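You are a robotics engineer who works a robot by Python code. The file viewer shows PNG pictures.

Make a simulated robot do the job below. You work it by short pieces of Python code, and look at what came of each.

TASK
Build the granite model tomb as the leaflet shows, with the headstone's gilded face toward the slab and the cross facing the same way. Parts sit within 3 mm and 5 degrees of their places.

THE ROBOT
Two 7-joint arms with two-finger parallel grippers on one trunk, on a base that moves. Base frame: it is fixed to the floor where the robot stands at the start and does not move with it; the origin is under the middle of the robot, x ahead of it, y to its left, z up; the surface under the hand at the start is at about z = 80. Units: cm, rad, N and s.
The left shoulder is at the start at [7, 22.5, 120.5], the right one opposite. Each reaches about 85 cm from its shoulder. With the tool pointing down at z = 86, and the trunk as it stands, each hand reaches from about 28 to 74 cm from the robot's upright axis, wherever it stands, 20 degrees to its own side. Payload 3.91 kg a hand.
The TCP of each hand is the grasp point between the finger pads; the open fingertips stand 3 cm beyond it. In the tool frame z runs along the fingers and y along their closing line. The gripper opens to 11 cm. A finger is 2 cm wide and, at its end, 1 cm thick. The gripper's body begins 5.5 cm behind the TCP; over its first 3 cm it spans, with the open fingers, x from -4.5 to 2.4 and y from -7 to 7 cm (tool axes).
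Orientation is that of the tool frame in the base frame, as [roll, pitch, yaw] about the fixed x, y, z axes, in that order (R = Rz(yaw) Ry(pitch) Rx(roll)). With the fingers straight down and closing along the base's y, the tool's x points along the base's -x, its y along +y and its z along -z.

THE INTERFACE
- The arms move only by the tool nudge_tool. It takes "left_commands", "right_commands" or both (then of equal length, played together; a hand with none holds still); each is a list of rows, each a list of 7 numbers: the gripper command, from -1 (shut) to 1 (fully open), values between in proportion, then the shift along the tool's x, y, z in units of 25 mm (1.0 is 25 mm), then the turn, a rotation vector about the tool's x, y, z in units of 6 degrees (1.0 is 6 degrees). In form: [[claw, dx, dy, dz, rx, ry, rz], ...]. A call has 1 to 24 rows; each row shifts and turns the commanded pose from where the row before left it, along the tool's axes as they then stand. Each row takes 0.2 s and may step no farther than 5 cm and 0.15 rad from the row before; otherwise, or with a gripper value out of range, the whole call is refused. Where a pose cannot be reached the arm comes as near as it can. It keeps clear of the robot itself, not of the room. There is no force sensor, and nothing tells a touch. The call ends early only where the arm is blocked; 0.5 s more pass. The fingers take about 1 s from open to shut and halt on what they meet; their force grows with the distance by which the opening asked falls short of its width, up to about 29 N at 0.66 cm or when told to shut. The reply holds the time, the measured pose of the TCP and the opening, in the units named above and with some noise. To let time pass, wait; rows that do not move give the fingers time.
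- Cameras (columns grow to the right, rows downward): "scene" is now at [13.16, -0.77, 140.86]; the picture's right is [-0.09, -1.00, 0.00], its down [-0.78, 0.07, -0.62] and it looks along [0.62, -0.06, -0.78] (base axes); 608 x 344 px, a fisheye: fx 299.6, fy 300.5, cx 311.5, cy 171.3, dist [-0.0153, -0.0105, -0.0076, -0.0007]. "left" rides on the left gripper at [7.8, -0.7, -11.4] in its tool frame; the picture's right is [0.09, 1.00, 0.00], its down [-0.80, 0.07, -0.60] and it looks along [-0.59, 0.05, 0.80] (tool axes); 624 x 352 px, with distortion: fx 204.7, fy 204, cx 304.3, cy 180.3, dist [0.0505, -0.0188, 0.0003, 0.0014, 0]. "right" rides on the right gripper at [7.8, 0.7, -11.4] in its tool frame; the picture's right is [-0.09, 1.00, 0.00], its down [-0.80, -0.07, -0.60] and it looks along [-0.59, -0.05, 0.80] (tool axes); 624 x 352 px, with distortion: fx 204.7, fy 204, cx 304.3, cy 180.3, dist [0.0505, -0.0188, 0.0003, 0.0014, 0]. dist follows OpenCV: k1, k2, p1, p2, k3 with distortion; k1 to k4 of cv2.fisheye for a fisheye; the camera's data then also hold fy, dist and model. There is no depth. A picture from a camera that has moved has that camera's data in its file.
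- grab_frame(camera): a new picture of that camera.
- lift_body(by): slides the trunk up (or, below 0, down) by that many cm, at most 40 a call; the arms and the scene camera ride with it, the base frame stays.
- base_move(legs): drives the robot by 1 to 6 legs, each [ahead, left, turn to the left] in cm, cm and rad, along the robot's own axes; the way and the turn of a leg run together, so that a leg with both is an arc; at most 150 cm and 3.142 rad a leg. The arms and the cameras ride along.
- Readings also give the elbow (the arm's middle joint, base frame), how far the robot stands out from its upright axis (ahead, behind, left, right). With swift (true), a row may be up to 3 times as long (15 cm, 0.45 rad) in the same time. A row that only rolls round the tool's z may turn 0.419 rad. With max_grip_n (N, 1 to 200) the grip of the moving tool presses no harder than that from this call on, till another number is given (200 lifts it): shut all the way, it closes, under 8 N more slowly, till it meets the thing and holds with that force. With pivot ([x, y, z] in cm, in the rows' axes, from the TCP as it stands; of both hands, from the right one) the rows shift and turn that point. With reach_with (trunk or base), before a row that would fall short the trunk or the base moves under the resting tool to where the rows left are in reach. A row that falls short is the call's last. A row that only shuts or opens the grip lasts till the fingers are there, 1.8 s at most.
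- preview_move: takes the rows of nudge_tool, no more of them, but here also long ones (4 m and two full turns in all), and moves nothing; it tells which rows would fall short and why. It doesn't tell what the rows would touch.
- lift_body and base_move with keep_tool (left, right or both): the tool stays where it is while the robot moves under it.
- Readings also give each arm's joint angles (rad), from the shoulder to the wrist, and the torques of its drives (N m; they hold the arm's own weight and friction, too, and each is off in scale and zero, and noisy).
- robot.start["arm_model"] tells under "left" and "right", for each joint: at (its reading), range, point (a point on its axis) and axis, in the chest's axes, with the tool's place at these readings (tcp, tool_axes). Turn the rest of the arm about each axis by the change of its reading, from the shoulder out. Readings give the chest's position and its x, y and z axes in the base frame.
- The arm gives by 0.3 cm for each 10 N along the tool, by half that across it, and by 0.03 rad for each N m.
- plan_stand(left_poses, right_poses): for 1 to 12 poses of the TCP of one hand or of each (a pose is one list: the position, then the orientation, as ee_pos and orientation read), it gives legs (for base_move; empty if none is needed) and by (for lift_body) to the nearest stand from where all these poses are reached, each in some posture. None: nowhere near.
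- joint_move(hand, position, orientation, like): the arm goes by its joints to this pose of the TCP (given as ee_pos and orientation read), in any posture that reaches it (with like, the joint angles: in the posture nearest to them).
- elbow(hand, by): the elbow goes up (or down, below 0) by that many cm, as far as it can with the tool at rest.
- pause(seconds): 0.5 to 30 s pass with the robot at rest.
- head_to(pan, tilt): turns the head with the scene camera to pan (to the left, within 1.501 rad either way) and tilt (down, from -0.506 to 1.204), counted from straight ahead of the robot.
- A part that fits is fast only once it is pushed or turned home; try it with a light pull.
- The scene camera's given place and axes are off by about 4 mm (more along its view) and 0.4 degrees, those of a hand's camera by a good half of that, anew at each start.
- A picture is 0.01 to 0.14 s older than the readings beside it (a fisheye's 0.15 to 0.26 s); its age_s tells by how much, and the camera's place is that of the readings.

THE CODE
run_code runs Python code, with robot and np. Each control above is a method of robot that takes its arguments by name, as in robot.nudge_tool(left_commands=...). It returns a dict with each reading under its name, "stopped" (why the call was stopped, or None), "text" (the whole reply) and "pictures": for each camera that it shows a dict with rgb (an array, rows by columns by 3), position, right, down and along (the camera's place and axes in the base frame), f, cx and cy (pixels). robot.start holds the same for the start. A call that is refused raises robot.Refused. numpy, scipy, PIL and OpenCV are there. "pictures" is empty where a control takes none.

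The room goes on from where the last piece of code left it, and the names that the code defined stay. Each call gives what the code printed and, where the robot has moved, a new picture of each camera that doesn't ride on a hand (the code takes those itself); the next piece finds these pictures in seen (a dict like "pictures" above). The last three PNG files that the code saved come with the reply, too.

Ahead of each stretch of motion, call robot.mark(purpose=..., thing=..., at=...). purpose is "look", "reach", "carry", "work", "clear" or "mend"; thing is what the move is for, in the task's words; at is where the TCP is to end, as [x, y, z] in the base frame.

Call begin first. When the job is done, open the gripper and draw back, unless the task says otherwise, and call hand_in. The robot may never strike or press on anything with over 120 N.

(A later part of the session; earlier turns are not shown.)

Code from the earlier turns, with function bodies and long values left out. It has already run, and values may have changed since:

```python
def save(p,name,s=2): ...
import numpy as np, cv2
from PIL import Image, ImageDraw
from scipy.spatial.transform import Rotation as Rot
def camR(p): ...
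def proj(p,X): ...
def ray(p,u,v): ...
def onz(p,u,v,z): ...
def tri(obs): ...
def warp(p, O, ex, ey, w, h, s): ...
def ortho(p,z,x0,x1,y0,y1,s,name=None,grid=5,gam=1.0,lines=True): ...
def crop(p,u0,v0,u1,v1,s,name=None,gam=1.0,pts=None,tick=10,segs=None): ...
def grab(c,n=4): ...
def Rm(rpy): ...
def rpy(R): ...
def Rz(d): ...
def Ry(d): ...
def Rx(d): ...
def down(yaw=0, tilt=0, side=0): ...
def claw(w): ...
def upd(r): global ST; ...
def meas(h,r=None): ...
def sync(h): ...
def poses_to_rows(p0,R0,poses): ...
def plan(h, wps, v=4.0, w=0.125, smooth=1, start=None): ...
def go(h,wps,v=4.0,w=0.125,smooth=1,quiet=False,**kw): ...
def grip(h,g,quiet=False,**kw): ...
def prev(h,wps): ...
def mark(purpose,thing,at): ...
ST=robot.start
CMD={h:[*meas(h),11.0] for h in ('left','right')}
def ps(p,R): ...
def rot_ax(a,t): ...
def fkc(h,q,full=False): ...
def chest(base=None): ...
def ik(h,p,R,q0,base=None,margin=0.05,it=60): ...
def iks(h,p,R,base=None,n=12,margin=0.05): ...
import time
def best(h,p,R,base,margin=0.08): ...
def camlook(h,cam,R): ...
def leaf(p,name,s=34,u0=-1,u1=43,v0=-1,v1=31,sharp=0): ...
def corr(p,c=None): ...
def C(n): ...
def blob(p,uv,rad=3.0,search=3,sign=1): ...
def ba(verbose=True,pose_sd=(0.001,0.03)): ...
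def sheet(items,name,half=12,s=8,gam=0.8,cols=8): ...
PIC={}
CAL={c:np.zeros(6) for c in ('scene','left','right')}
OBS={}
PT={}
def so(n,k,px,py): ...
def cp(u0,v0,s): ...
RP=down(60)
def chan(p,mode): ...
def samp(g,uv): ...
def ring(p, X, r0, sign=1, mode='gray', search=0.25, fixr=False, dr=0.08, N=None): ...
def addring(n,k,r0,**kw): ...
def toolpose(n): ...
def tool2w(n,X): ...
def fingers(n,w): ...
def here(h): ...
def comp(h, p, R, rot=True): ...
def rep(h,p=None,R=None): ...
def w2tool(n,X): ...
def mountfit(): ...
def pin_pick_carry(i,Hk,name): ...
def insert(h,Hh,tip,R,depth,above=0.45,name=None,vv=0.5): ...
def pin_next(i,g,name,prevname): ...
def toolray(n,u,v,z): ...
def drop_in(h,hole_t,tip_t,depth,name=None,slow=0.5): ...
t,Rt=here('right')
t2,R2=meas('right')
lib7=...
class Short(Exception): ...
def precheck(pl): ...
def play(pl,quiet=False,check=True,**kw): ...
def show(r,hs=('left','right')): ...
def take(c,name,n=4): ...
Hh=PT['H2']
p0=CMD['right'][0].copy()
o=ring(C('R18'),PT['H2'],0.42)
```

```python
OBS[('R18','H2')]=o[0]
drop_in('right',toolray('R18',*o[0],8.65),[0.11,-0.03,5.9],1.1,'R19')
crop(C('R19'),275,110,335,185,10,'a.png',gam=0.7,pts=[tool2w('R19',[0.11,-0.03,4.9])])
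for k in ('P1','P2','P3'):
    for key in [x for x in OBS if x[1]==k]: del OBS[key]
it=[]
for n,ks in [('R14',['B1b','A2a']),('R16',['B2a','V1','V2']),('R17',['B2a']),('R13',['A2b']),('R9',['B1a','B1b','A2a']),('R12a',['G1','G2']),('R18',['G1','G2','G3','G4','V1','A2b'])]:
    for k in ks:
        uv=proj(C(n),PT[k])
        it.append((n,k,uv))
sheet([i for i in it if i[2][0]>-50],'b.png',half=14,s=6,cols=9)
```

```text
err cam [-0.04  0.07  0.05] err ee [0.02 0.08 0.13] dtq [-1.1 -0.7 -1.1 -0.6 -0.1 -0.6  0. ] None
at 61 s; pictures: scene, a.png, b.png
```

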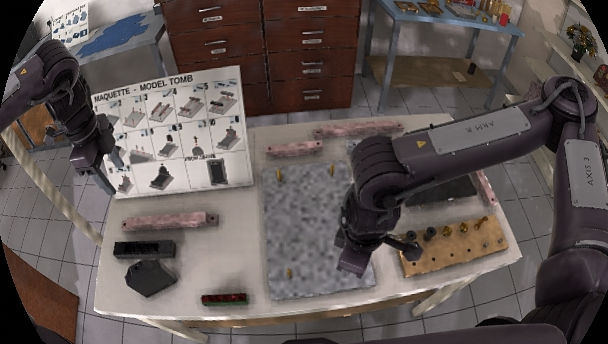

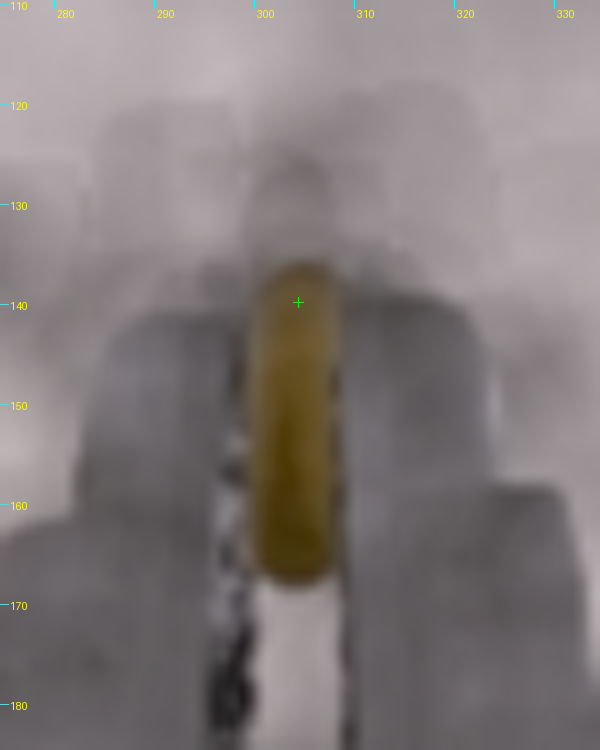

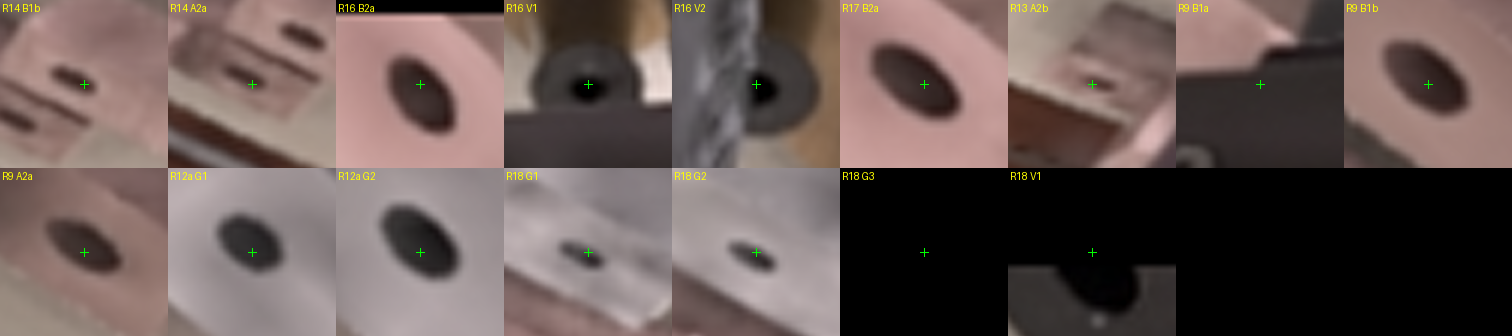

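```python
for n,ks in [('R14',['B1b','A2a']),('R16',['B2a','V1']),('R17',['B2a']),('R13',['A2b']),('R9',['B1b','A2a']),('R12a',['G1','G2']),('R18',['G1','G2'])]:
    for k in ks: addring(n,k,0.42,search=0.45)
src=open('lib4.py').read()
src=src.replace("return np.r_[ex,","ex=ex+EXTRA(lambda k:X[ix[k]])\n        return np.r_[ex,").replace("pose_sd=(0.001,0.03)","pose_sd=(0.0018,0.07)").replace("out.append(e.ravel()/0.3)","out.append(e.ravel()/(0.2 if p['cam']=='right' else 0.3))")
open('lib4.py','w').write(src);exec(src)
def EXTRA(X):
    D=lambda a,b:np.linalg.norm((X(a)-X(b))[:2])
    e=list((X('H1')+X('H4')-X('H2')-X('H3'))[:2])+[D('H1','H4')-D('H2','H3'),D('A1a','A1b')-D('H1','H3'),D('A2a','A2b')-D('H1','H3'),D('B1a','B1b')-D('H1','H2'),D('B2a','B2b')-D('H1','H2')]
    return [v/0.01 for v in e]
t=time.time();ba();print(time.time()-t)
D=lambda a,b:np.linalg.norm((PT[a]-PT[b])[:2])
print(D('H1','H2'),D('H1','H3'),D('G1','G4'),D('G2','G3'),np.degrees(np.arctan2(*(PT['H3']-PT['H1'])[[1,0]])))
```

```text
R14 B1b d [ 0.04 -0.19  0.  ] r 0.41 q 6.0
R14 A2a d [-0.15 -0.19  0.  ] r 0.40 q 4.4
R16 B2a d [0.12 0.07 0.  ] r 0.43 q 8.5
R16 V1 d [0.08 0.13 0.  ] r 0.39 q 3.8
R17 B2a d [ 0.05 -0.07  0.  ] r 0.43 q 8.5
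R13 A2b d [-0.21  0.11  0.  ] r 0.36 q 4.0
R9 B1b d [-0.05 -0.05  0.  ] r 0.43 q 7.7
R9 A2a d [-0.1  -0.03  0.  ] r 0.41 q 6.2
R12a G1 d [-0.1  -0.09  0.  ] r 0.42 q 7.7
R12a G2 d [-0.11 -0.06  0.  ] r 0.42 q 8.8
R18 G1 d [ 0.23 -0.04  0.  ] r 0.42 q 5.6
R18 G2 d [ 0.23 -0.    0.  ] r 0.41 q 6.5
scene [-0.25  0.39  0.24] [ 0.12 -0.07 -0.76] +- [0.12 0.11 0.09] [0.14 0.16 0.16]
left [ 0.03 -0.03  0.18] [ 0.2  -0.02  0.04] +- [0.14 0.11 0.1 ] [0.1  0.12 0.14]
right [ 0.05 -0.08 -0.04] [0.04 0.05 0.19] +- [0.09 0.07 0.07] [0.07 0.11 0.14]
H1 [53.68  1.61 81.68] [0.06 0.06 0.16]
H2 [ 54.15 -11.58  81.68] [0.07 0.06 0.16]
H3 [78.88  2.51 81.69] [0.07 0.06 0.16]
H4 [ 79.35 -10.68  81.68] [0.07 0.07 0.16]
G1 [ 88.72 -18.41  82.24] [0.09 0.07 0.17]
G2 [ 88.56 -22.52  82.24] [0.09 0.07 0.17]
G4 [ 88.28 -31.59  82.23] [0.1  0.08 0.17]
B1a [88.91  4.75 82.84] [0.08 0.07 0.16]
B1b [89.35 -8.43 82.84] [0.08 0.07 0.16]
A1a [68.53 44.49 81.47] [0.09 0.09 0.16]
A1b [69.3  19.28 81.47] [0.07 0.07 0.16]
B2a [ 65.62 -53.15  82.83] [0.09 0.09 0.16]
B2b [ 78.82 -53.1   82.84] [0.09 0.11 0.16]
V1 [ 58.53 -25.33  85.11] [0.06 0.07 0.16]
V2 [ 58.69 -30.34  85.12] [0.07 0.07 0.16]
HS [52.66 31.81 91.65] [0.08 0.09 0.17]
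G3 [ 88.38 -27.52  82.24] [0.09 0.08 0.17]
A2a [95.24 -9.04 81.46] [0.09 0.07 0.16]
A2b [ 96.16 -34.23  81.47] [0.11 0.09 0.16]
L0 rms 0.21 [ 0.06 -0.02  0.16] [-0.01 -0.05 -0.02] []
L1 rms 0.26 [-0.02  0.    0.05] [ 0.08  0.01 -0.03] []
L2 rms 0.19 [-0.03  0.01 -0.14] [-0.03  0.04  0.05] []
R0 rms 0.11 [-0.02 -0.04  0.03] [0.06 0.02 0.04] []
R1 rms 0.09 [-0.05  0.07 -0.01] [ 0.03  0.05 -0.06] []
R11 rms 0.03 [ 0.03  0.04 -0.03] [ 0.01 -0.02  0.05] []
R12a rms 0.03 [-0.04 -0.02 -0.04] [-0.04  0.06  0.01] []
R13 rms 0.04 [-0.   -0.11  0.05] [-0.04 -0.02 -0.04] []
R14 rms 0.06 [-0.04  0.05 -0.08] [0.05 0.03 0.02] []
R16 rms 0.01 [ 0.05 -0.02  0.04] [ 0.   -0.05 -0.03] []
R17 rms 0.01 [-0.02  0.02 -0.02] [0.01 0.03 0.02] []
R18 rms 0.07 [ 0.05  0.03 -0.03] [ 0.03 -0.08 -0.02] []
R2 rms 0.09 [0.   0.05 0.03] [-0.02  0.03  0.03] []
R3 rms 0.05 [-0.   -0.02  0.01] [-0.    0.02  0.  ] []
R6 rms 0.04 [ 0.08 -0.07  0.05] [-0.05 -0.09  0.01] []
R9 rms 0.02 [ 0.   -0.01 -0.01] [-0.02  0.   -0.02] []
S0 rms 0.23 [-0.02  0.    0.04] [ 0.02 -0.01  0.04] []
S1 rms 0.23 [-0.03  0.03 -0.01] [-0.01  0.02 -0.06] [('H4', [-0.8, -0.3])]
S3 rms 0.07 [ 0.02  0.01 -0.01] [ 0.   -0.01  0.  ] []
5.5928003787994385
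13.19514323235787 25.216479014316604 13.18367383452659 4.997105638330724 2.040984871340678
at 61 s; pictures: none, as the robot has not moved
```

```python
mark('clear','brass pin 4',CMD['right'][0]+[0,0,5])
grip('right',2.6,quiet=True);take('right','R20')
p0=CMD['right'][0].copy()
RLK=down(-88.25)
mark('reach','long kerbs',[68.9,35.4,91])
pr=plan('right',[(p0+[0,0,4],RP,None,2.0),(p0+[3,-1,8],RP),([78,-15,102],down(92),5.0)])
pl=plan('left',[([69.05,35.5,91],RLK,5.0)],v=1.5)
play({'right':pr,'left':pl})
take('left','L3');take('right','R21');take('scene','S6')
save(PIC['L3'],'a.png',2.4);save(PIC['R21'],'b.png',2.4)
crop(C('S6'),250,150,385,305,7,'c.png',pts=[PT[k]+[0,0,4] for k in ('H1','H2','H3','H4')])
```

```text
t=65.4 chest [21.42, 0.09, 121.06]
 right p=[ 78.1  -14.96 101.89] err=[ 0.1   0.04 -0.11] rerr=[-0.23  0.14 -0.01] open=5.04 q=[2.06, 0.35, -2.16, 1.36, -1.27, 0.53, 0.91] tq=[17.2, 1.2, 6.6, -4.3, -0.2, -0.1, 0.1]
 left p=[68.8  35.49 91.02] err=[-0.25 -0.01  0.02] rerr=[-0.23  0.14 -0.19] open=5.06 q=[2.03, 1.01, -2.31, 1.71, -1.19, 0.19, 0.68] tq=[12.6, -4.2, 8.9, -0.6, 0.1, -0.3, 0.3]
at 65 s; pictures: scene, a.png, b.png, c.png
```

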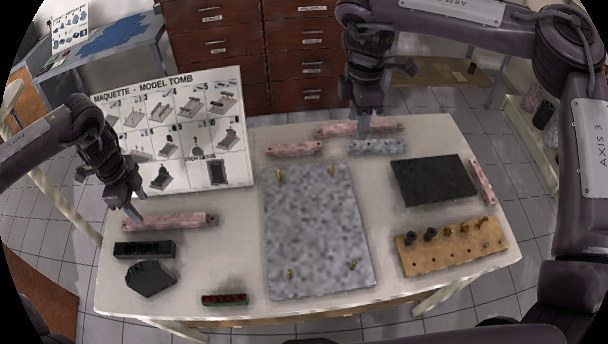

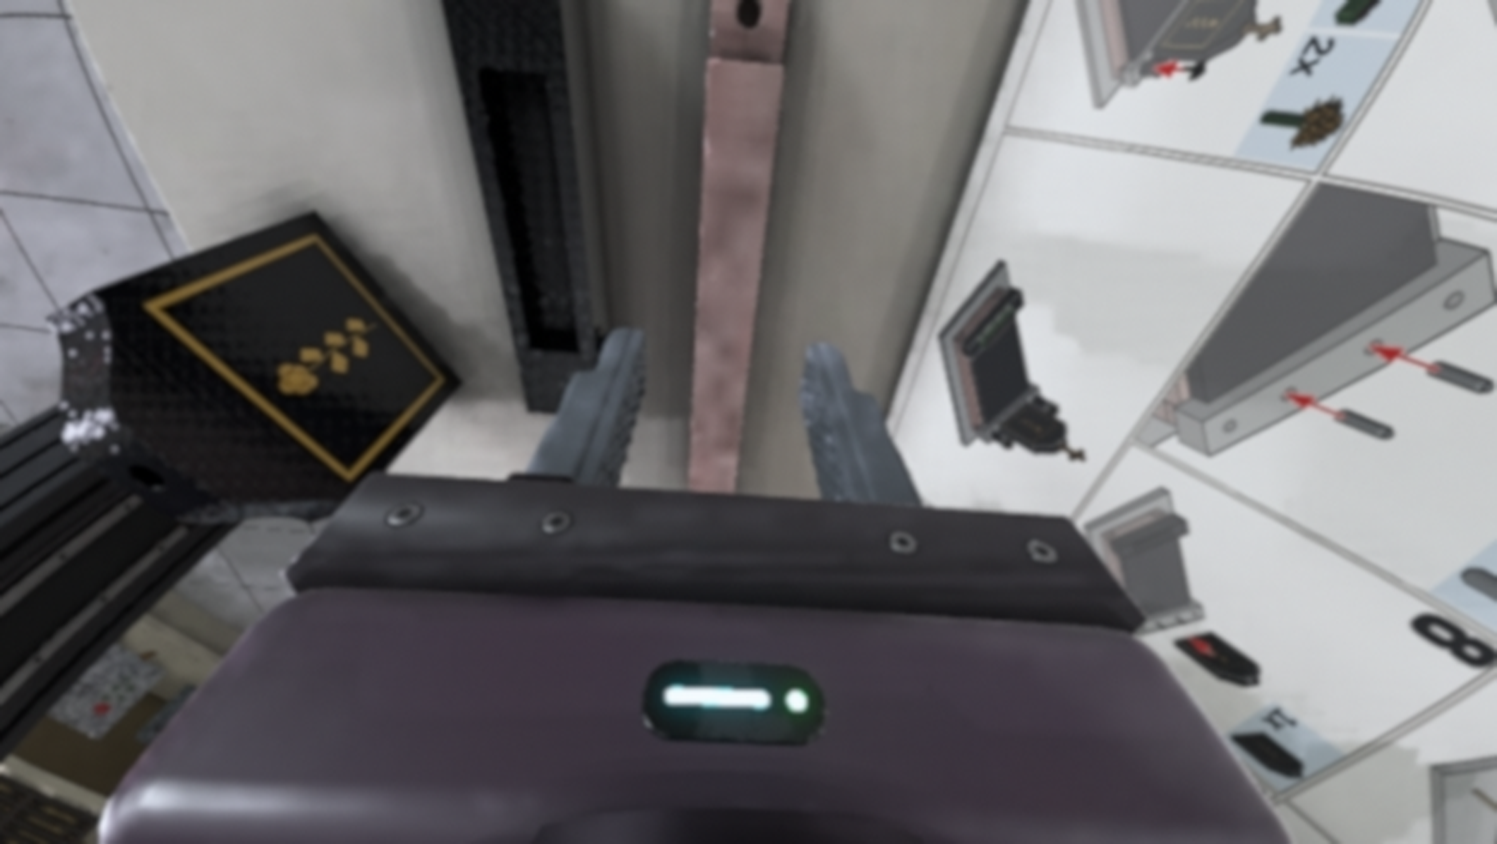

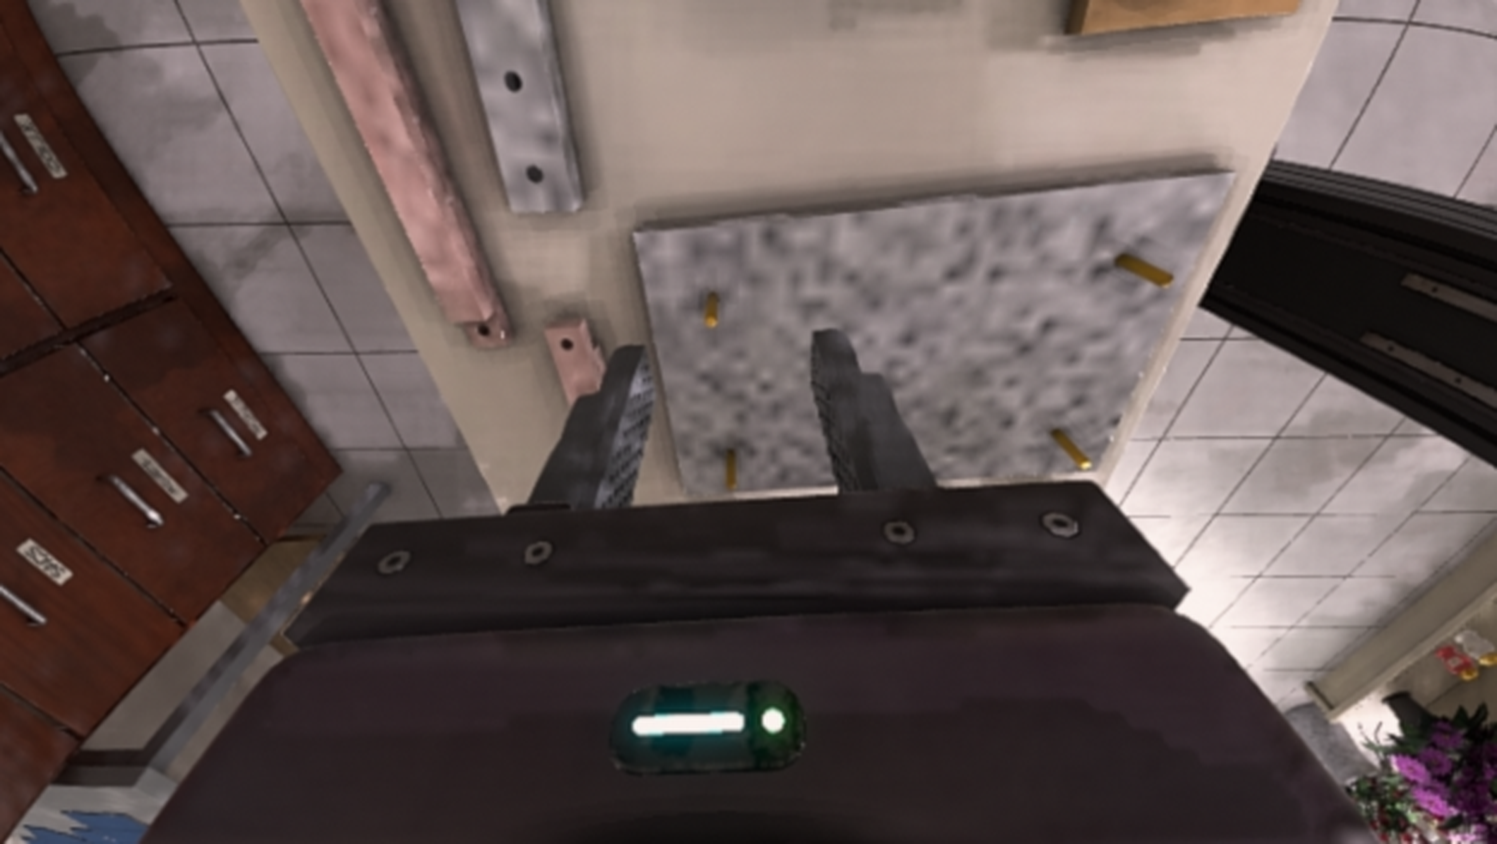

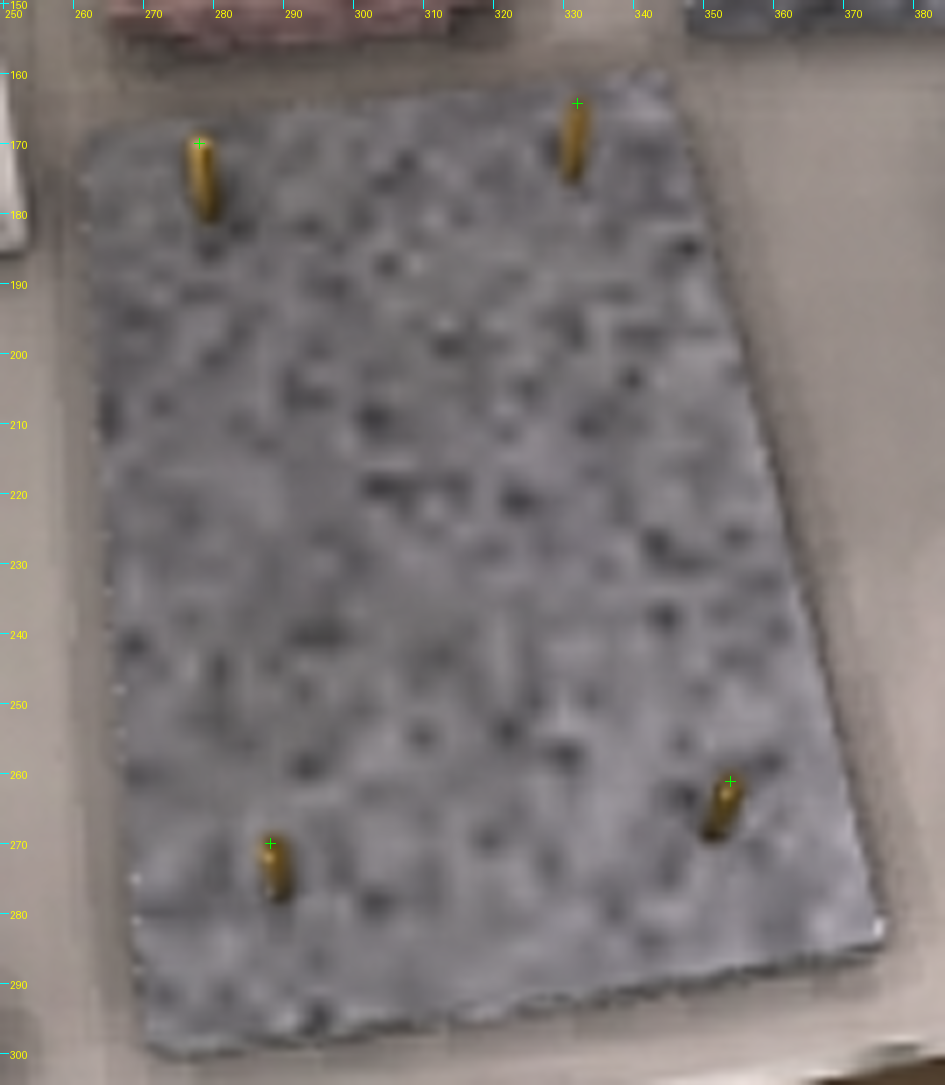

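```python
for k in ('G1','G2','B1b','A2a'): addring('R21',k,0.42)
addring('L3','A1a',0.42,search=0.35)
ba(False);print({k:PT[k].round(2) for k in ('A1a','A1b','H1','H2','H3','H4')},CAL['left'])
def multi(ims,name,cols=None):
    cols=cols or len(ims);W=max(i.width for i in ims);H=max(i.height for i in ims)
    o=Image.new('RGB',(W*cols,H*(-(-len(ims)//cols))))
    for i,im in enumerate(ims):o.paste(im,(W*(i%cols),H*(i//cols)))
    o.save(name)
def around(n,X,half=16,s=11,gam=0.8,p=None,**kw):
    p=p or C(n);u,v=proj(p,X).round().astype(int);u=int(np.clip(u,half,p['rgb'].shape[1]-half));v=int(np.clip(v,half,p['rgb'].shape[0]-half))
    return crop(p,u-half,v-half,u+half,v+half,s,gam=gam,**kw)
multi([around('R21',PT[k]+[0,0,2],pts=[PT[k],PT[k]+[0,0,4]]) for k in ('H1','H2','H3','H4')],'a.png')
leaf(C('L3'),'b.png',s=75,u0=3,u1=23,v0=0,v1=14)
def strip(n,c,ang,z,L=30,W=8,s=40,gam=0.8,p=None,lines=()):
    a=np.radians(ang);ex=np.array([np.cos(a),np.sin(a),0]);ey=np.array([np.sin(a),-np.cos(a),0])
    im=warp(p or C(n),np.array([c[0],c[1],z])-ex*L/2-ey*W/2,ex,ey,L,W,s);im=Image.fromarray((255*(im/255.)**gam).astype(np.uint8));D=ImageDraw.Draw(im,'RGBA')
    for u in range(-int(L/2),int(L/2)+1): D.line([((u+L/2)*s,0),((u+L/2)*s,8)],fill=(0,255,255));D.text(((u+L/2)*s+2,8),str(u),fill=(255,255,0))
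    for v in range(-int(W/2),int(W/2)+1): D.line([(0,(W/2-v)*s),(8,(W/2-v)*s)],fill=(0,255,255));D.text((10,(W/2-v)*s-4),str(v),fill=(255,255,0))
    for v in lines: D.line([(0,(W/2-v)*s),(L*s,(W/2-v)*s)],fill=(0,255,0,110))
    return im
cA1=(PT['A1a']+PT['A1b'])/2
multi([strip(n,cA1,91.75,82.84,s=46,W=6,lines=(-1.3,1.3)) for n in ('L1','L2','L3')],'c.png',cols=1)
```

```text
R21 G1 d [ 0.06 -0.03  0.  ] r 0.42 q 6.3
R21 G2 d [ 0.06 -0.02  0.  ] r 0.40 q 7.6
R21 B1b d [ 0.05 -0.02  0.  ] r 0.38 q 6.1
R21 A2a d [ 0.09 -0.04  0.  ] r 0.37 q 4.9
L3 A1a d [-0.02  0.07  0.  ] r 0.38 q 5.3
{'A1a': array([68.55, 44.52, 81.44]), 'A1b': array([69.31, 19.3 , 81.45]), 'H1': array([53.69,  1.62, 81.67]), 'H2': array([ 54.17, -11.57,  81.67]), 'H3': array([78.9 ,  2.52, 81.68]), 'H4': array([ 79.37, -10.67,  81.67])} [ 0.00067179 -0.0005768   0.00309386  0.22440112 -0.00406318  0.05356383]
at 65 s; pictures: a.png, b.png, c.png
```

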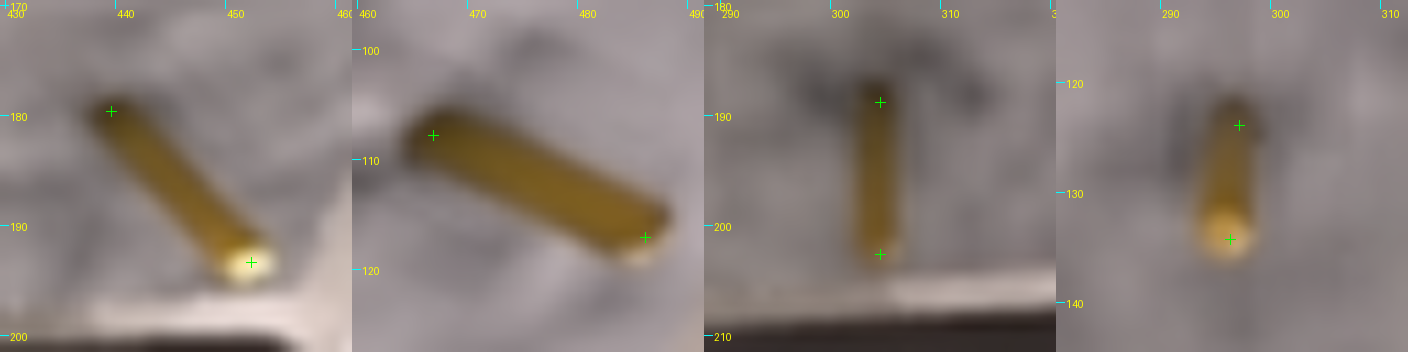

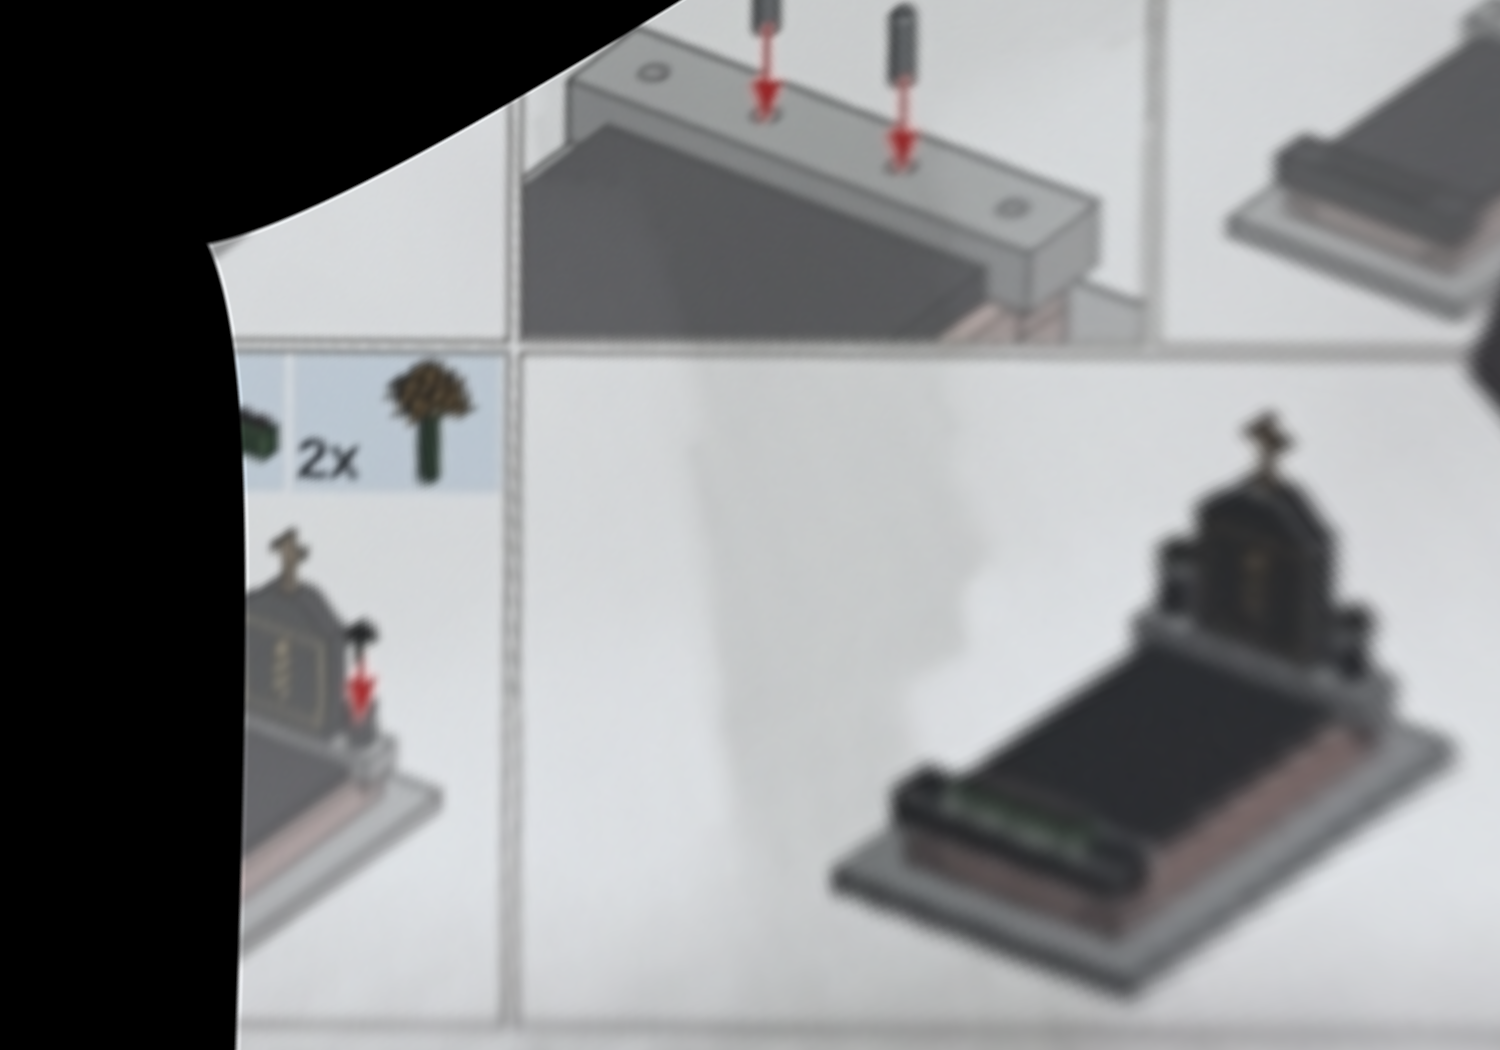

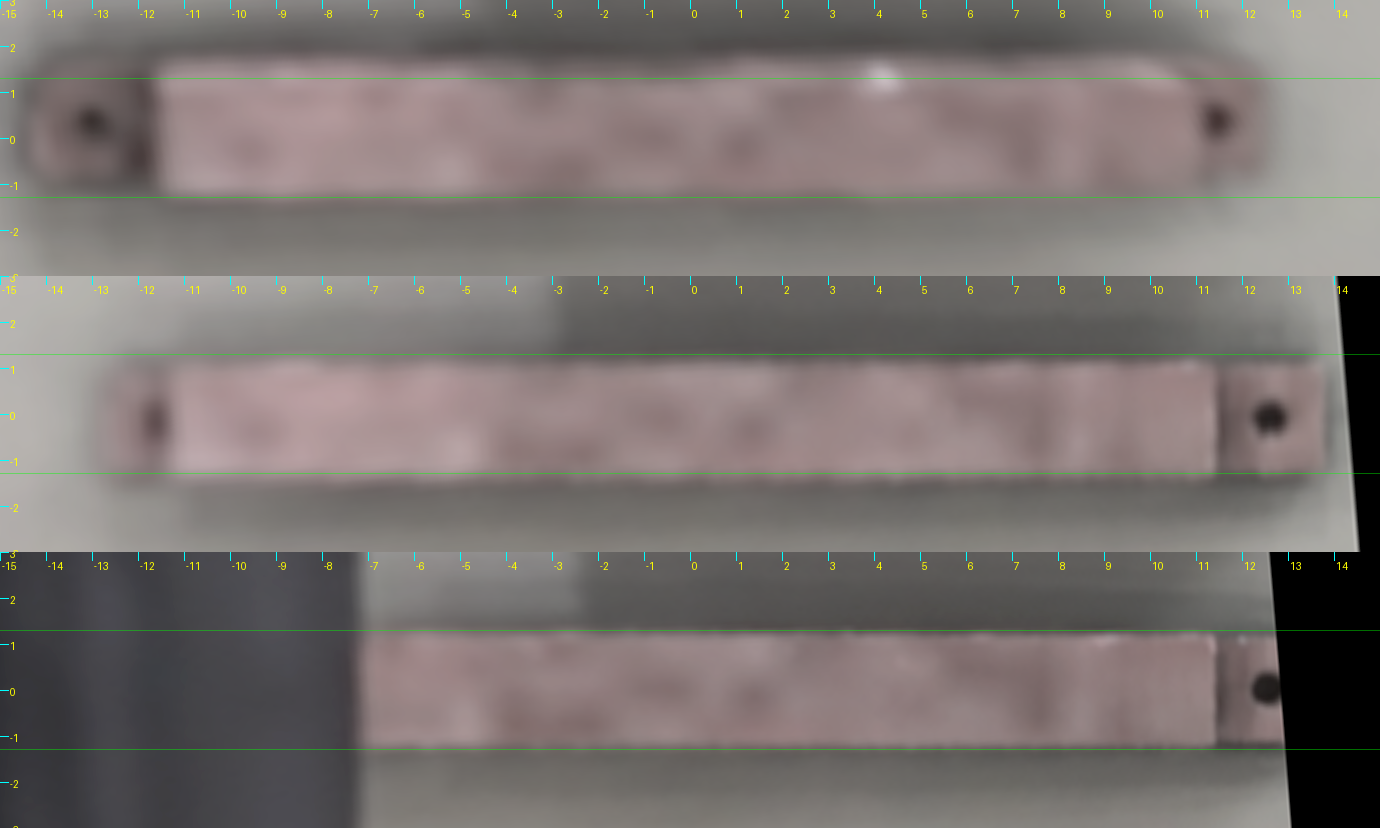

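```python
BIAS={'left':np.array([-0.19,-0.02,-0.03]),'right':np.array([-0.02,0.03,0.0])}
g=np.array([68.95,31.91,83.65]);mark('reach','long kerb 1',g)
gc=g-BIAS['left']
go('left',[(gc+[0,0,3.2],RLK,5.0,2.0),(gc,RLK,5.0,1.3)])
take('left','L4')
multi([strip(n,cA1,91.75,82.84,s=46,W=8,lines=(-1.25,1.25)) for n in ('L3','L4')],'c.png',cols=1)
crop(C('L4'),210,0,400,225,5,'a.png',gam=0.7,segs=fingers('L4',5.05))
```

```text
t=67.5 chest [21.42, 0.06, 121.43]
 left p=[68.76 31.83 83.67] err=[-0.38 -0.1  -0.01] rerr=[-0.24  0.26 -0.19] open=5.06 q=[1.72, 0.94, -2.15, 1.64, -1.1, 0.05, 0.72] tq=[14.1, -0.5, 8.4, 0.5, 0.0, -0.2, 0.3]
at 67 s; pictures: scene, c.png, a.png
```

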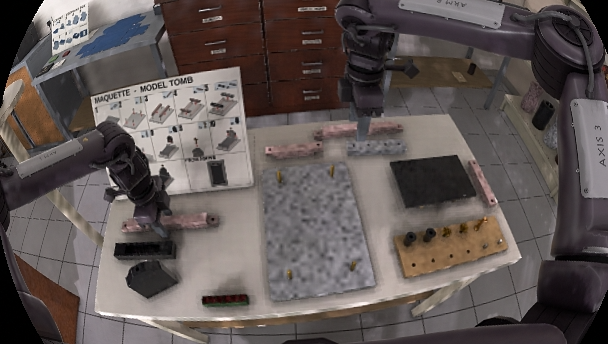

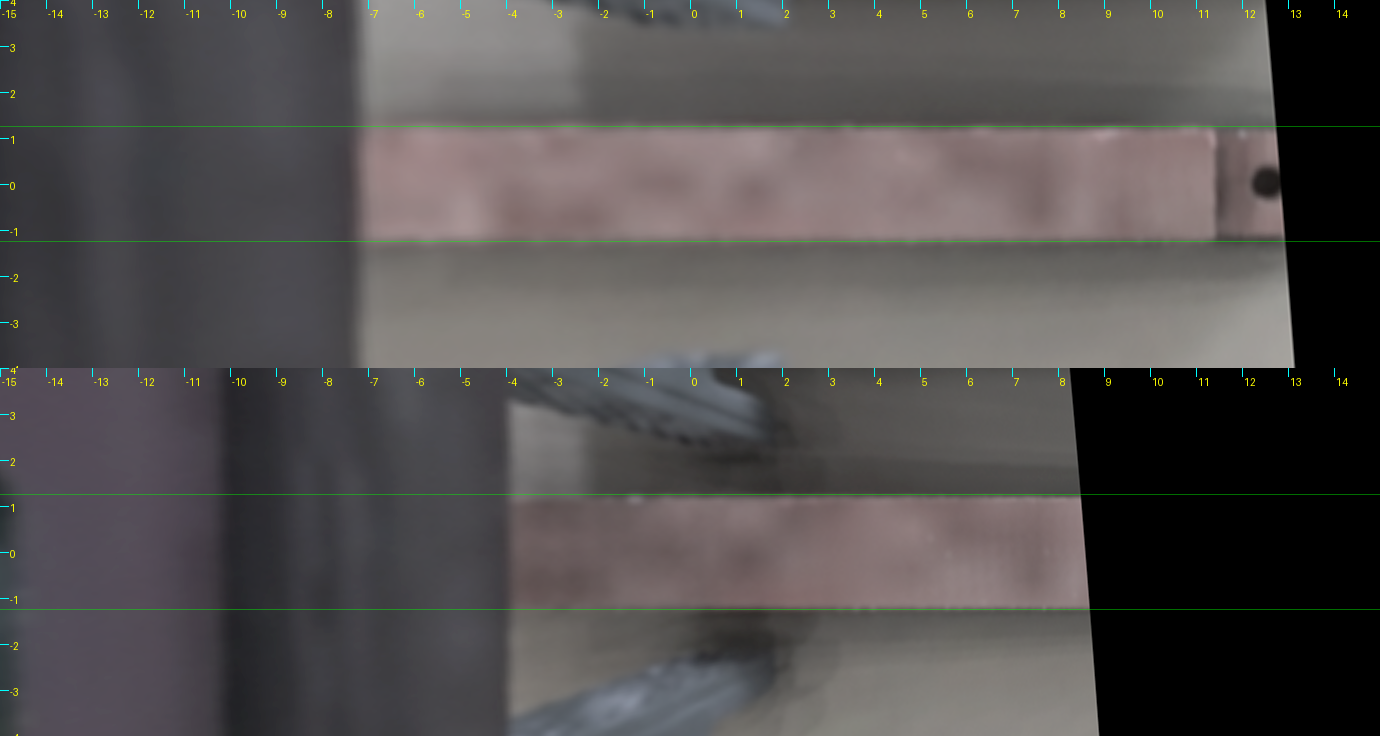

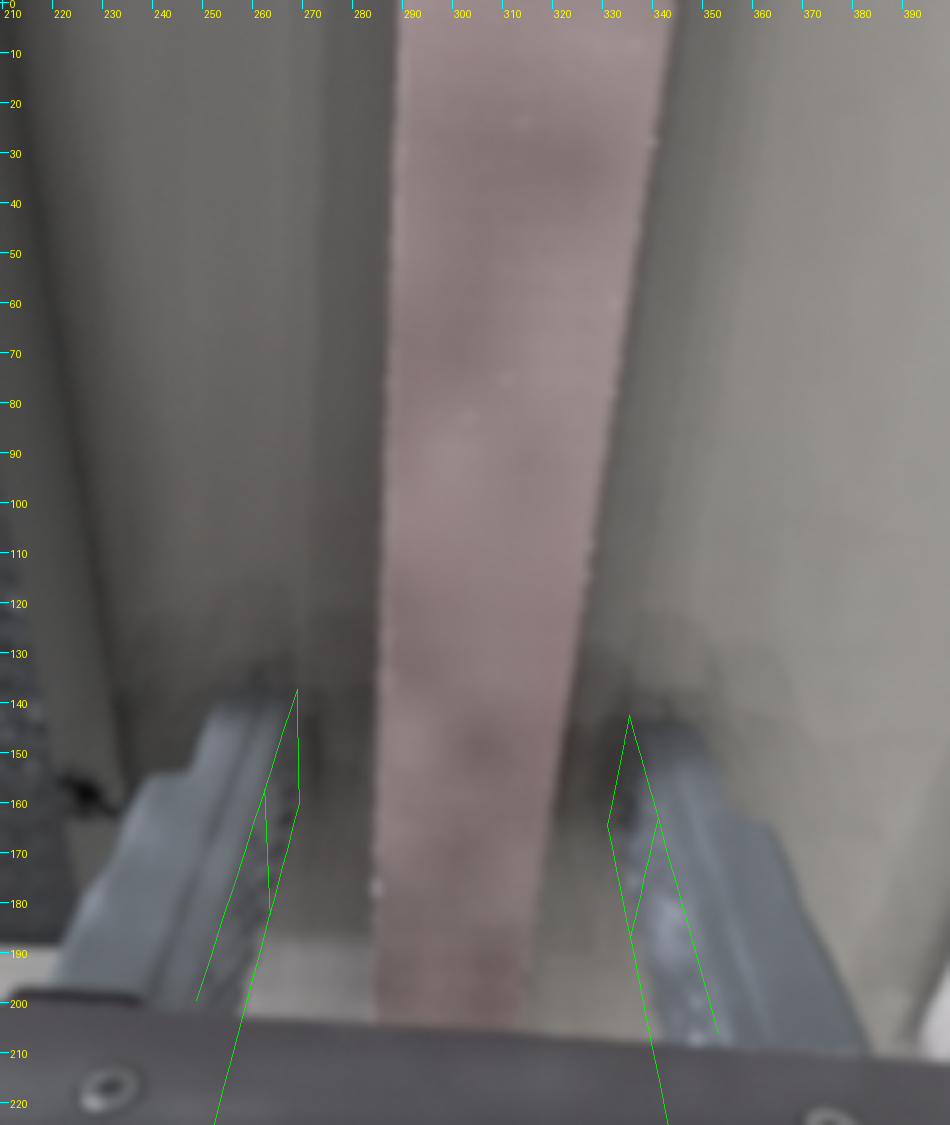

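```python
grip('left',0)
take('left','L5')
def frame(c,ang):
    a=np.radians(ang);return np.array(c,float),np.array([np.cos(a),np.sin(a),0]),np.array([-np.sin(a),np.cos(a),0])
def patch(p,O,ex,ey,ur,vr,s=20,mode='gray'):
    U,V=np.meshgrid(np.arange(ur[0],ur[1],1/s),np.arange(vr[0],vr[1],1/s))
    uv=proj(p,O+U[...,None]*ex+V[...,None]*ey).astype(np.float32)
    return cv2.remap(chan(p,mode),uv[...,0],uv[...,1],cv2.INTER_CUBIC)
def hp(a,s1=1.5,s2=20): a=np.log(a.clip(5));return cv2.GaussianBlur(a,(0,0),s1)-cv2.GaussianBlur(a,(0,0),s2)
def along_shift(pa,Fa,pb,Fb,ur,w=1.0,m=0.8,s=20):
    # where the grain of picture a (frame Fa) lies in picture b (frame Fb)
    A=hp(patch(pa,*Fa,(ur[0]-m,ur[1]+m),(-w,w),s));B=hp(patch(pb,*Fb,(ur[0]-m,ur[1]+m),(-w,w),s));k=int(m*s)
    r=cv2.matchTemplate(B,A[:,k:-k],cv2.TM_CCOEFF_NORMED)[0];i=int(np.clip(r.argmax(),1,len(r)-2))
    return round(float((i-k+0.5*(r[i-1]-r[i+1])/(r[i-1]-2*r[i]+r[i+1]))/s),3),round(float(r[i]),2)
def edges(p,F,ur,hw,mode='pink',sign=1,m=0.35,s=60):
    out=[]
    for sg in (-1,1):
        a=patch(p,*F,ur,(sg*hw-m,sg*hw+m),s,mode);n=int((ur[1]-ur[0]))
        us=[];vs=[]
        for ch,u in zip(np.array_split(a,n,axis=1),np.linspace(ur[0],ur[1],2*n+1)[1::2]):
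            d=-sg*sign*np.gradient(cv2.GaussianBlur(ch.mean(1)[:,None],(0,0),2)[:,0]);i=d.argmax();w=np.clip(d-0.5*d[i],0,None);w[abs(np.arange(len(d))-i)>12]=0
            us.append(u);vs.append(sg*hw-m+(w*np.arange(len(d))).sum()/w.sum()/s)
        k,b=np.polyfit(us,vs,1);out.append((b,k,np.std(np.array(vs)-b-k*np.array(us))))
    (b0,k0,e0),(b1,k1,e1)=out
    return dict(mid=round((b0+b1)/2,3),ang=round(np.degrees((k0+k1)/2),2),width=round(b1-b0,3),taper=round(k1-k0,4),res=(round(e0,3),round(e1,3)))
def toolframe(n,z,x=0,y=0):
    t,R=toolpose(n);return t+R@np.array([x,y,z]),R[:,0],-R[:,1]
FA=frame([cA1[0],cA1[1],82.84],91.75)
print('L3 hole along',(onz(C('L3'),*OBS[('L3','A1a')],81.45)-FA[0])@FA[1],edges(C('L3'),FA,(-5,11),1.25))
for n in ('L4','L5'):
    print(n,toolpose(n)[0].round(2),PIC[n]['tp'],edges(C(n),toolframe(n,0.82),(2 if n=='L5' else -3,8.2),1.25),[along_shift(C('L3'),FA,C(n),toolframe(n,0.82),ur) for ur in ((-2,7.5),(3,7.6),(-2,3))])
```

```text
t=68.5 chest [21.43, 0.06, 121.43]
 left p=[68.77 31.8  83.69] err=[-0.37 -0.13  0.01] rerr=[ 0.06 -0.03 -0.13] open=2.39 q=[1.72, 0.94, -2.15, 1.65, -1.1, 0.05, 0.73] tq=[13.5, -1.5, 8.6, 0.7, 0.1, -0.1, 0.4]
L3 hole along 12.642190439858316 {'mid': np.float64(0.035), 'ang': np.float64(-0.2), 'width': np.float64(2.629), 'taper': np.float64(-0.0045), 'res': (np.float64(0.028), np.float64(0.028))}
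L4 [68.91 31.76 83.73] [68.76 31.83 83.67] {'mid': np.float64(-0.038), 'ang': np.float64(0.19), 'width': np.float64(2.49), 'taper': np.float64(0.0074), 'res': (np.float64(0.032), np.float64(0.043))} [(0.051, 0.94), (0.094, 0.98), (0.016, 0.92)]
L5 [69.01 31.92 83.78] [68.77 31.8  83.69] {'mid': np.float64(0.03), 'ang': np.float64(-0.22), 'width': np.float64(2.65), 'taper': np.float64(-0.0267), 'res': (np.float64(0.006), np.float64(0.011))} [(0.157, 0.52), (0.116, 0.98), (0.148, 0.29)]
at 69 s; pictures: scene
```

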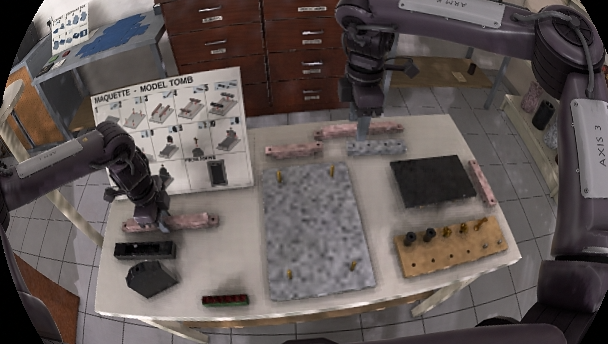

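```python
YAW=2.04
RL2=down(YAW-180)
tgt=(PT['H1']+PT['H3'])/2-RL2@np.array([0.14,0,0]);tgt[2]=90.3
BIAS['left']=np.array([-0.24,-0.06,0.0])
mark('carry','long kerb 1',[tgt[0],tgt[1],85.3])
p0=CMD['left'][0].copy();gc=tgt-BIAS['left']
pl=plan('left',[(p0+[0,0,2.0],None,None,1.0),(p0+[0,0,7.5],None,None,2.2),(gc+[0,0,1.5],RL2,None,3.0),(gc,RL2,None,0.8)],w=0.1)
pr=plan('right',[([78,-14,105],None,None,0.5)])
play({'left':pl,'right':pr})
take('left','L6');take('right','R22');take('scene','S7')
save(PIC['L6'],'a.png',2.4)
multi([around('R22',PT[k]+[0,0,4],half=24,s=14,pts=[PT[k],PT[k]+[0,0,4],PT[k]+[0,0,6.3]]) for k in ('H1','H3')],'b.png')
multi([around('S7',PT[k]+[0,0,4],half=20,s=16,pts=[PT[k],PT[k]+[0,0,4],PT[k]+[0,0,6.3]]) for k in ('H1','H3')],'c.png')
```

```text
t=75.3 chest [21.58, -0.0, 120.4]
 left p=[66.32  2.03 90.39] err=[-0.08 -0.1   0.09] rerr=[0.03 0.06 0.14] open=2.39 q=[1.83, 0.22, -2.0, 1.69, -1.17, 0.21, -0.08] tq=[17.2, 2.0, 9.9, -1.0, 0.1, -0.2, 0.4]
 right p=[ 78.09 -13.88 104.84] err=[ 0.09  0.12 -0.16] rerr=[-0.23  0.14 -0.01] open=5.04 q=[2.12, 0.31, -2.14, 1.32, -1.34, 0.59, 0.88] tq=[16.8, 0.8, 6.8, -4.4, -0.3, -0.1, 0.1]
at 75 s; pictures: scene, a.png, b.png, c.png
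```

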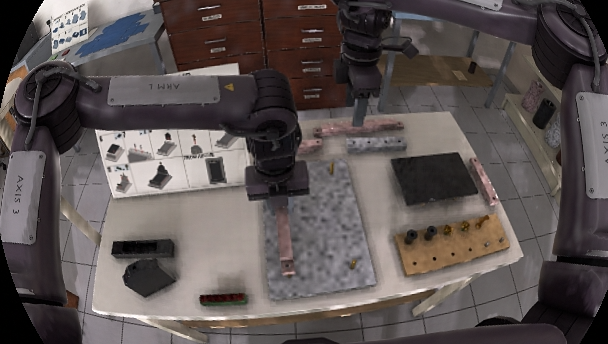

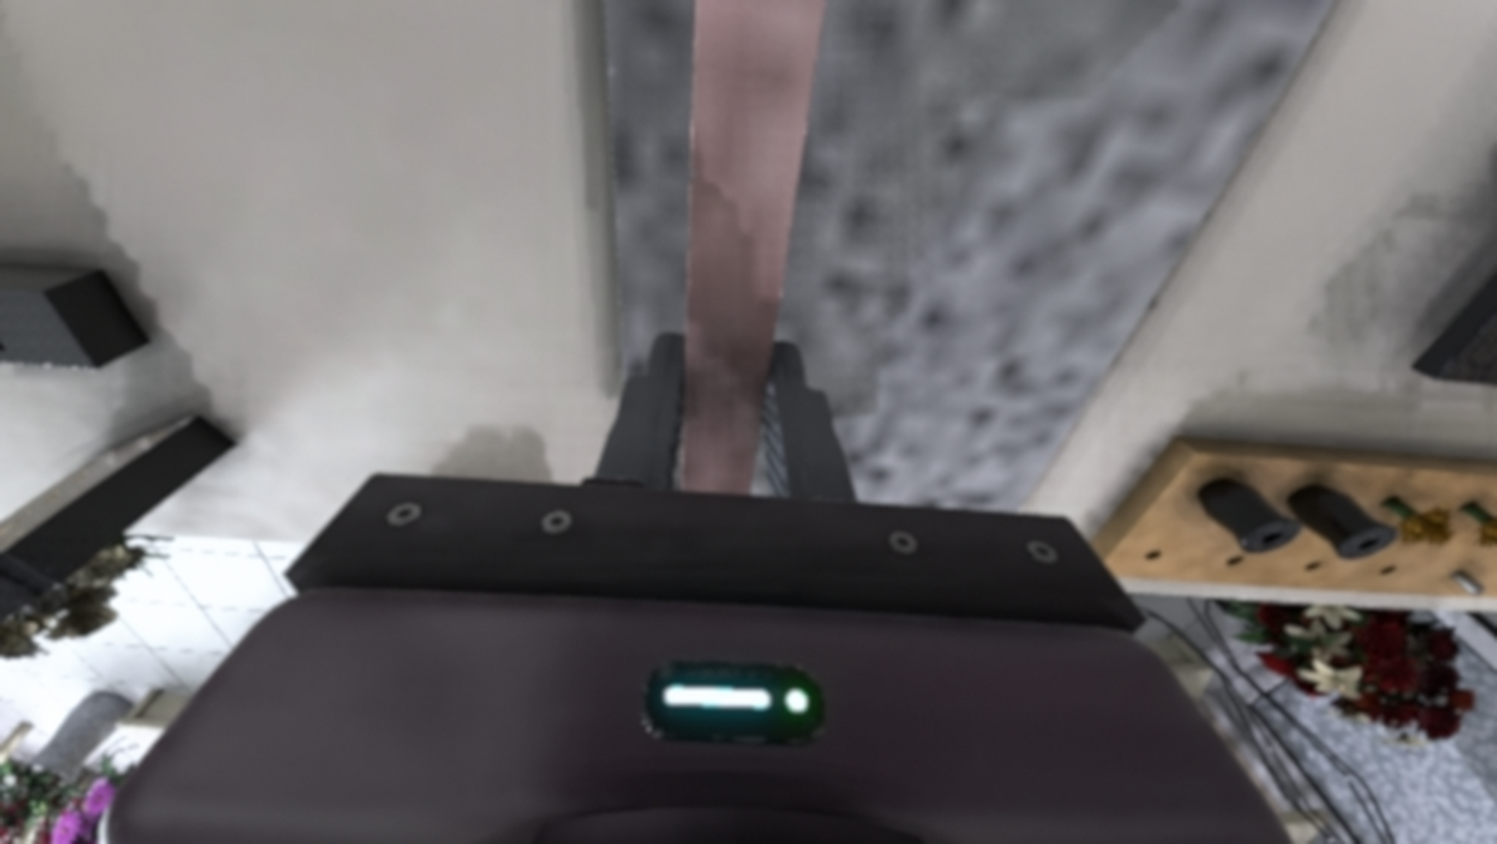

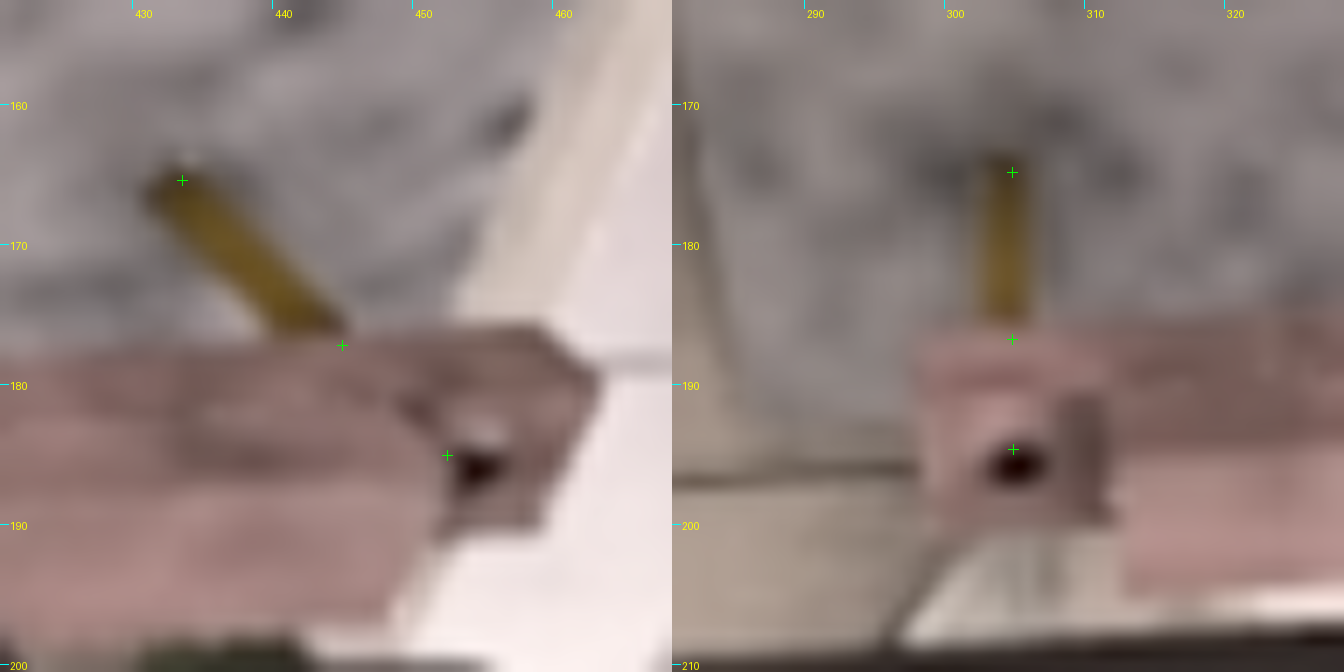

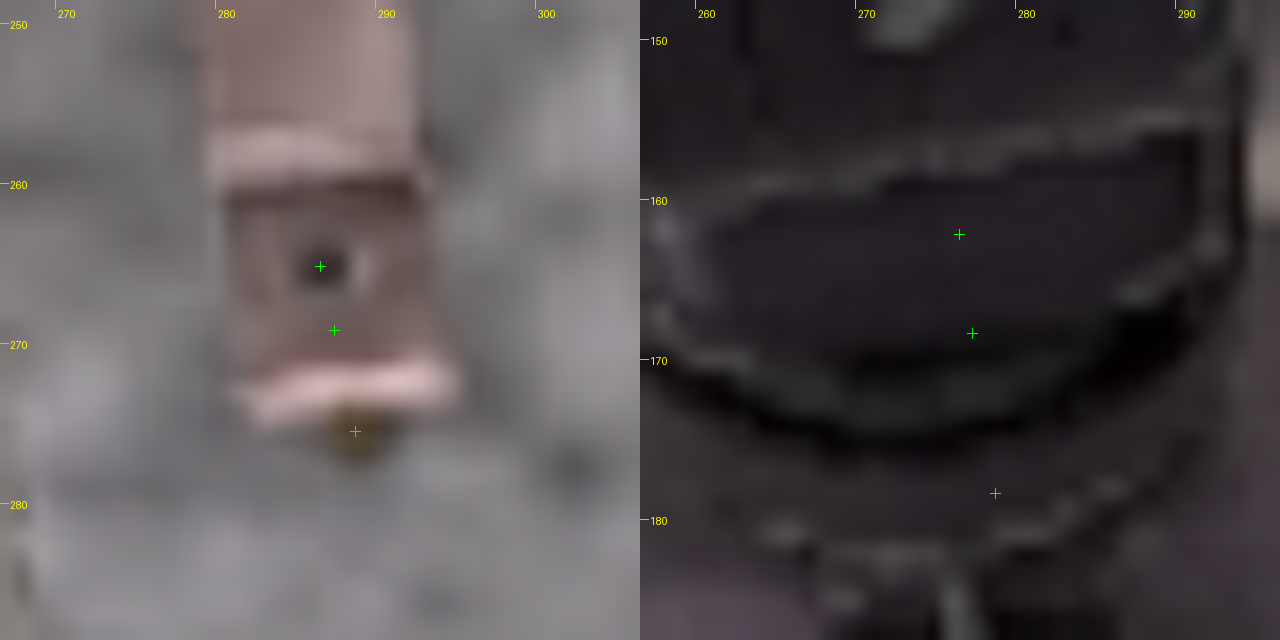

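```python
src=open('lib4.py').read()
src=src.replace("    for k in pts: PT[k]=","    for j,a in enumerate(pics): POSE[a]=x[18+3*n:].reshape(-1,6)[j]\n    for k in pts: PT[k]=").replace("def C(n): return corr(PIC[n])","def C(n): return corr(PIC[n],CAL[PIC[n]['cam']]+POSE.get(n,0))\ndef C0(n): return corr(PIC[n])")
src=src.replace("def take(c,name,n=4):","def take_old(c,name,n=4):")
open('lib4.py','w').write(src);POSE={};exec(src)
ba(False)
PC=np.mean([PT[k] for k in ('H1','H2','H3','H4')],0);YAW=np.degrees(np.arctan2(*(PT['H3']-PT['H1'])[[1,0]]));FP=frame(PC,YAW);print(PC,YAW)
ims=[]
for n in ('R0','R1','R6','R11','R14','R18','R21','S1'):
    ims.append(strip(n,PC,YAW,PC[2],L=36,W=24,s=10))
multi(ims,'a.png',cols=4)
```

```text
[66.53294121 -4.52171349 81.66997314] 2.043552391466253
at 75 s; pictures: a.png
```

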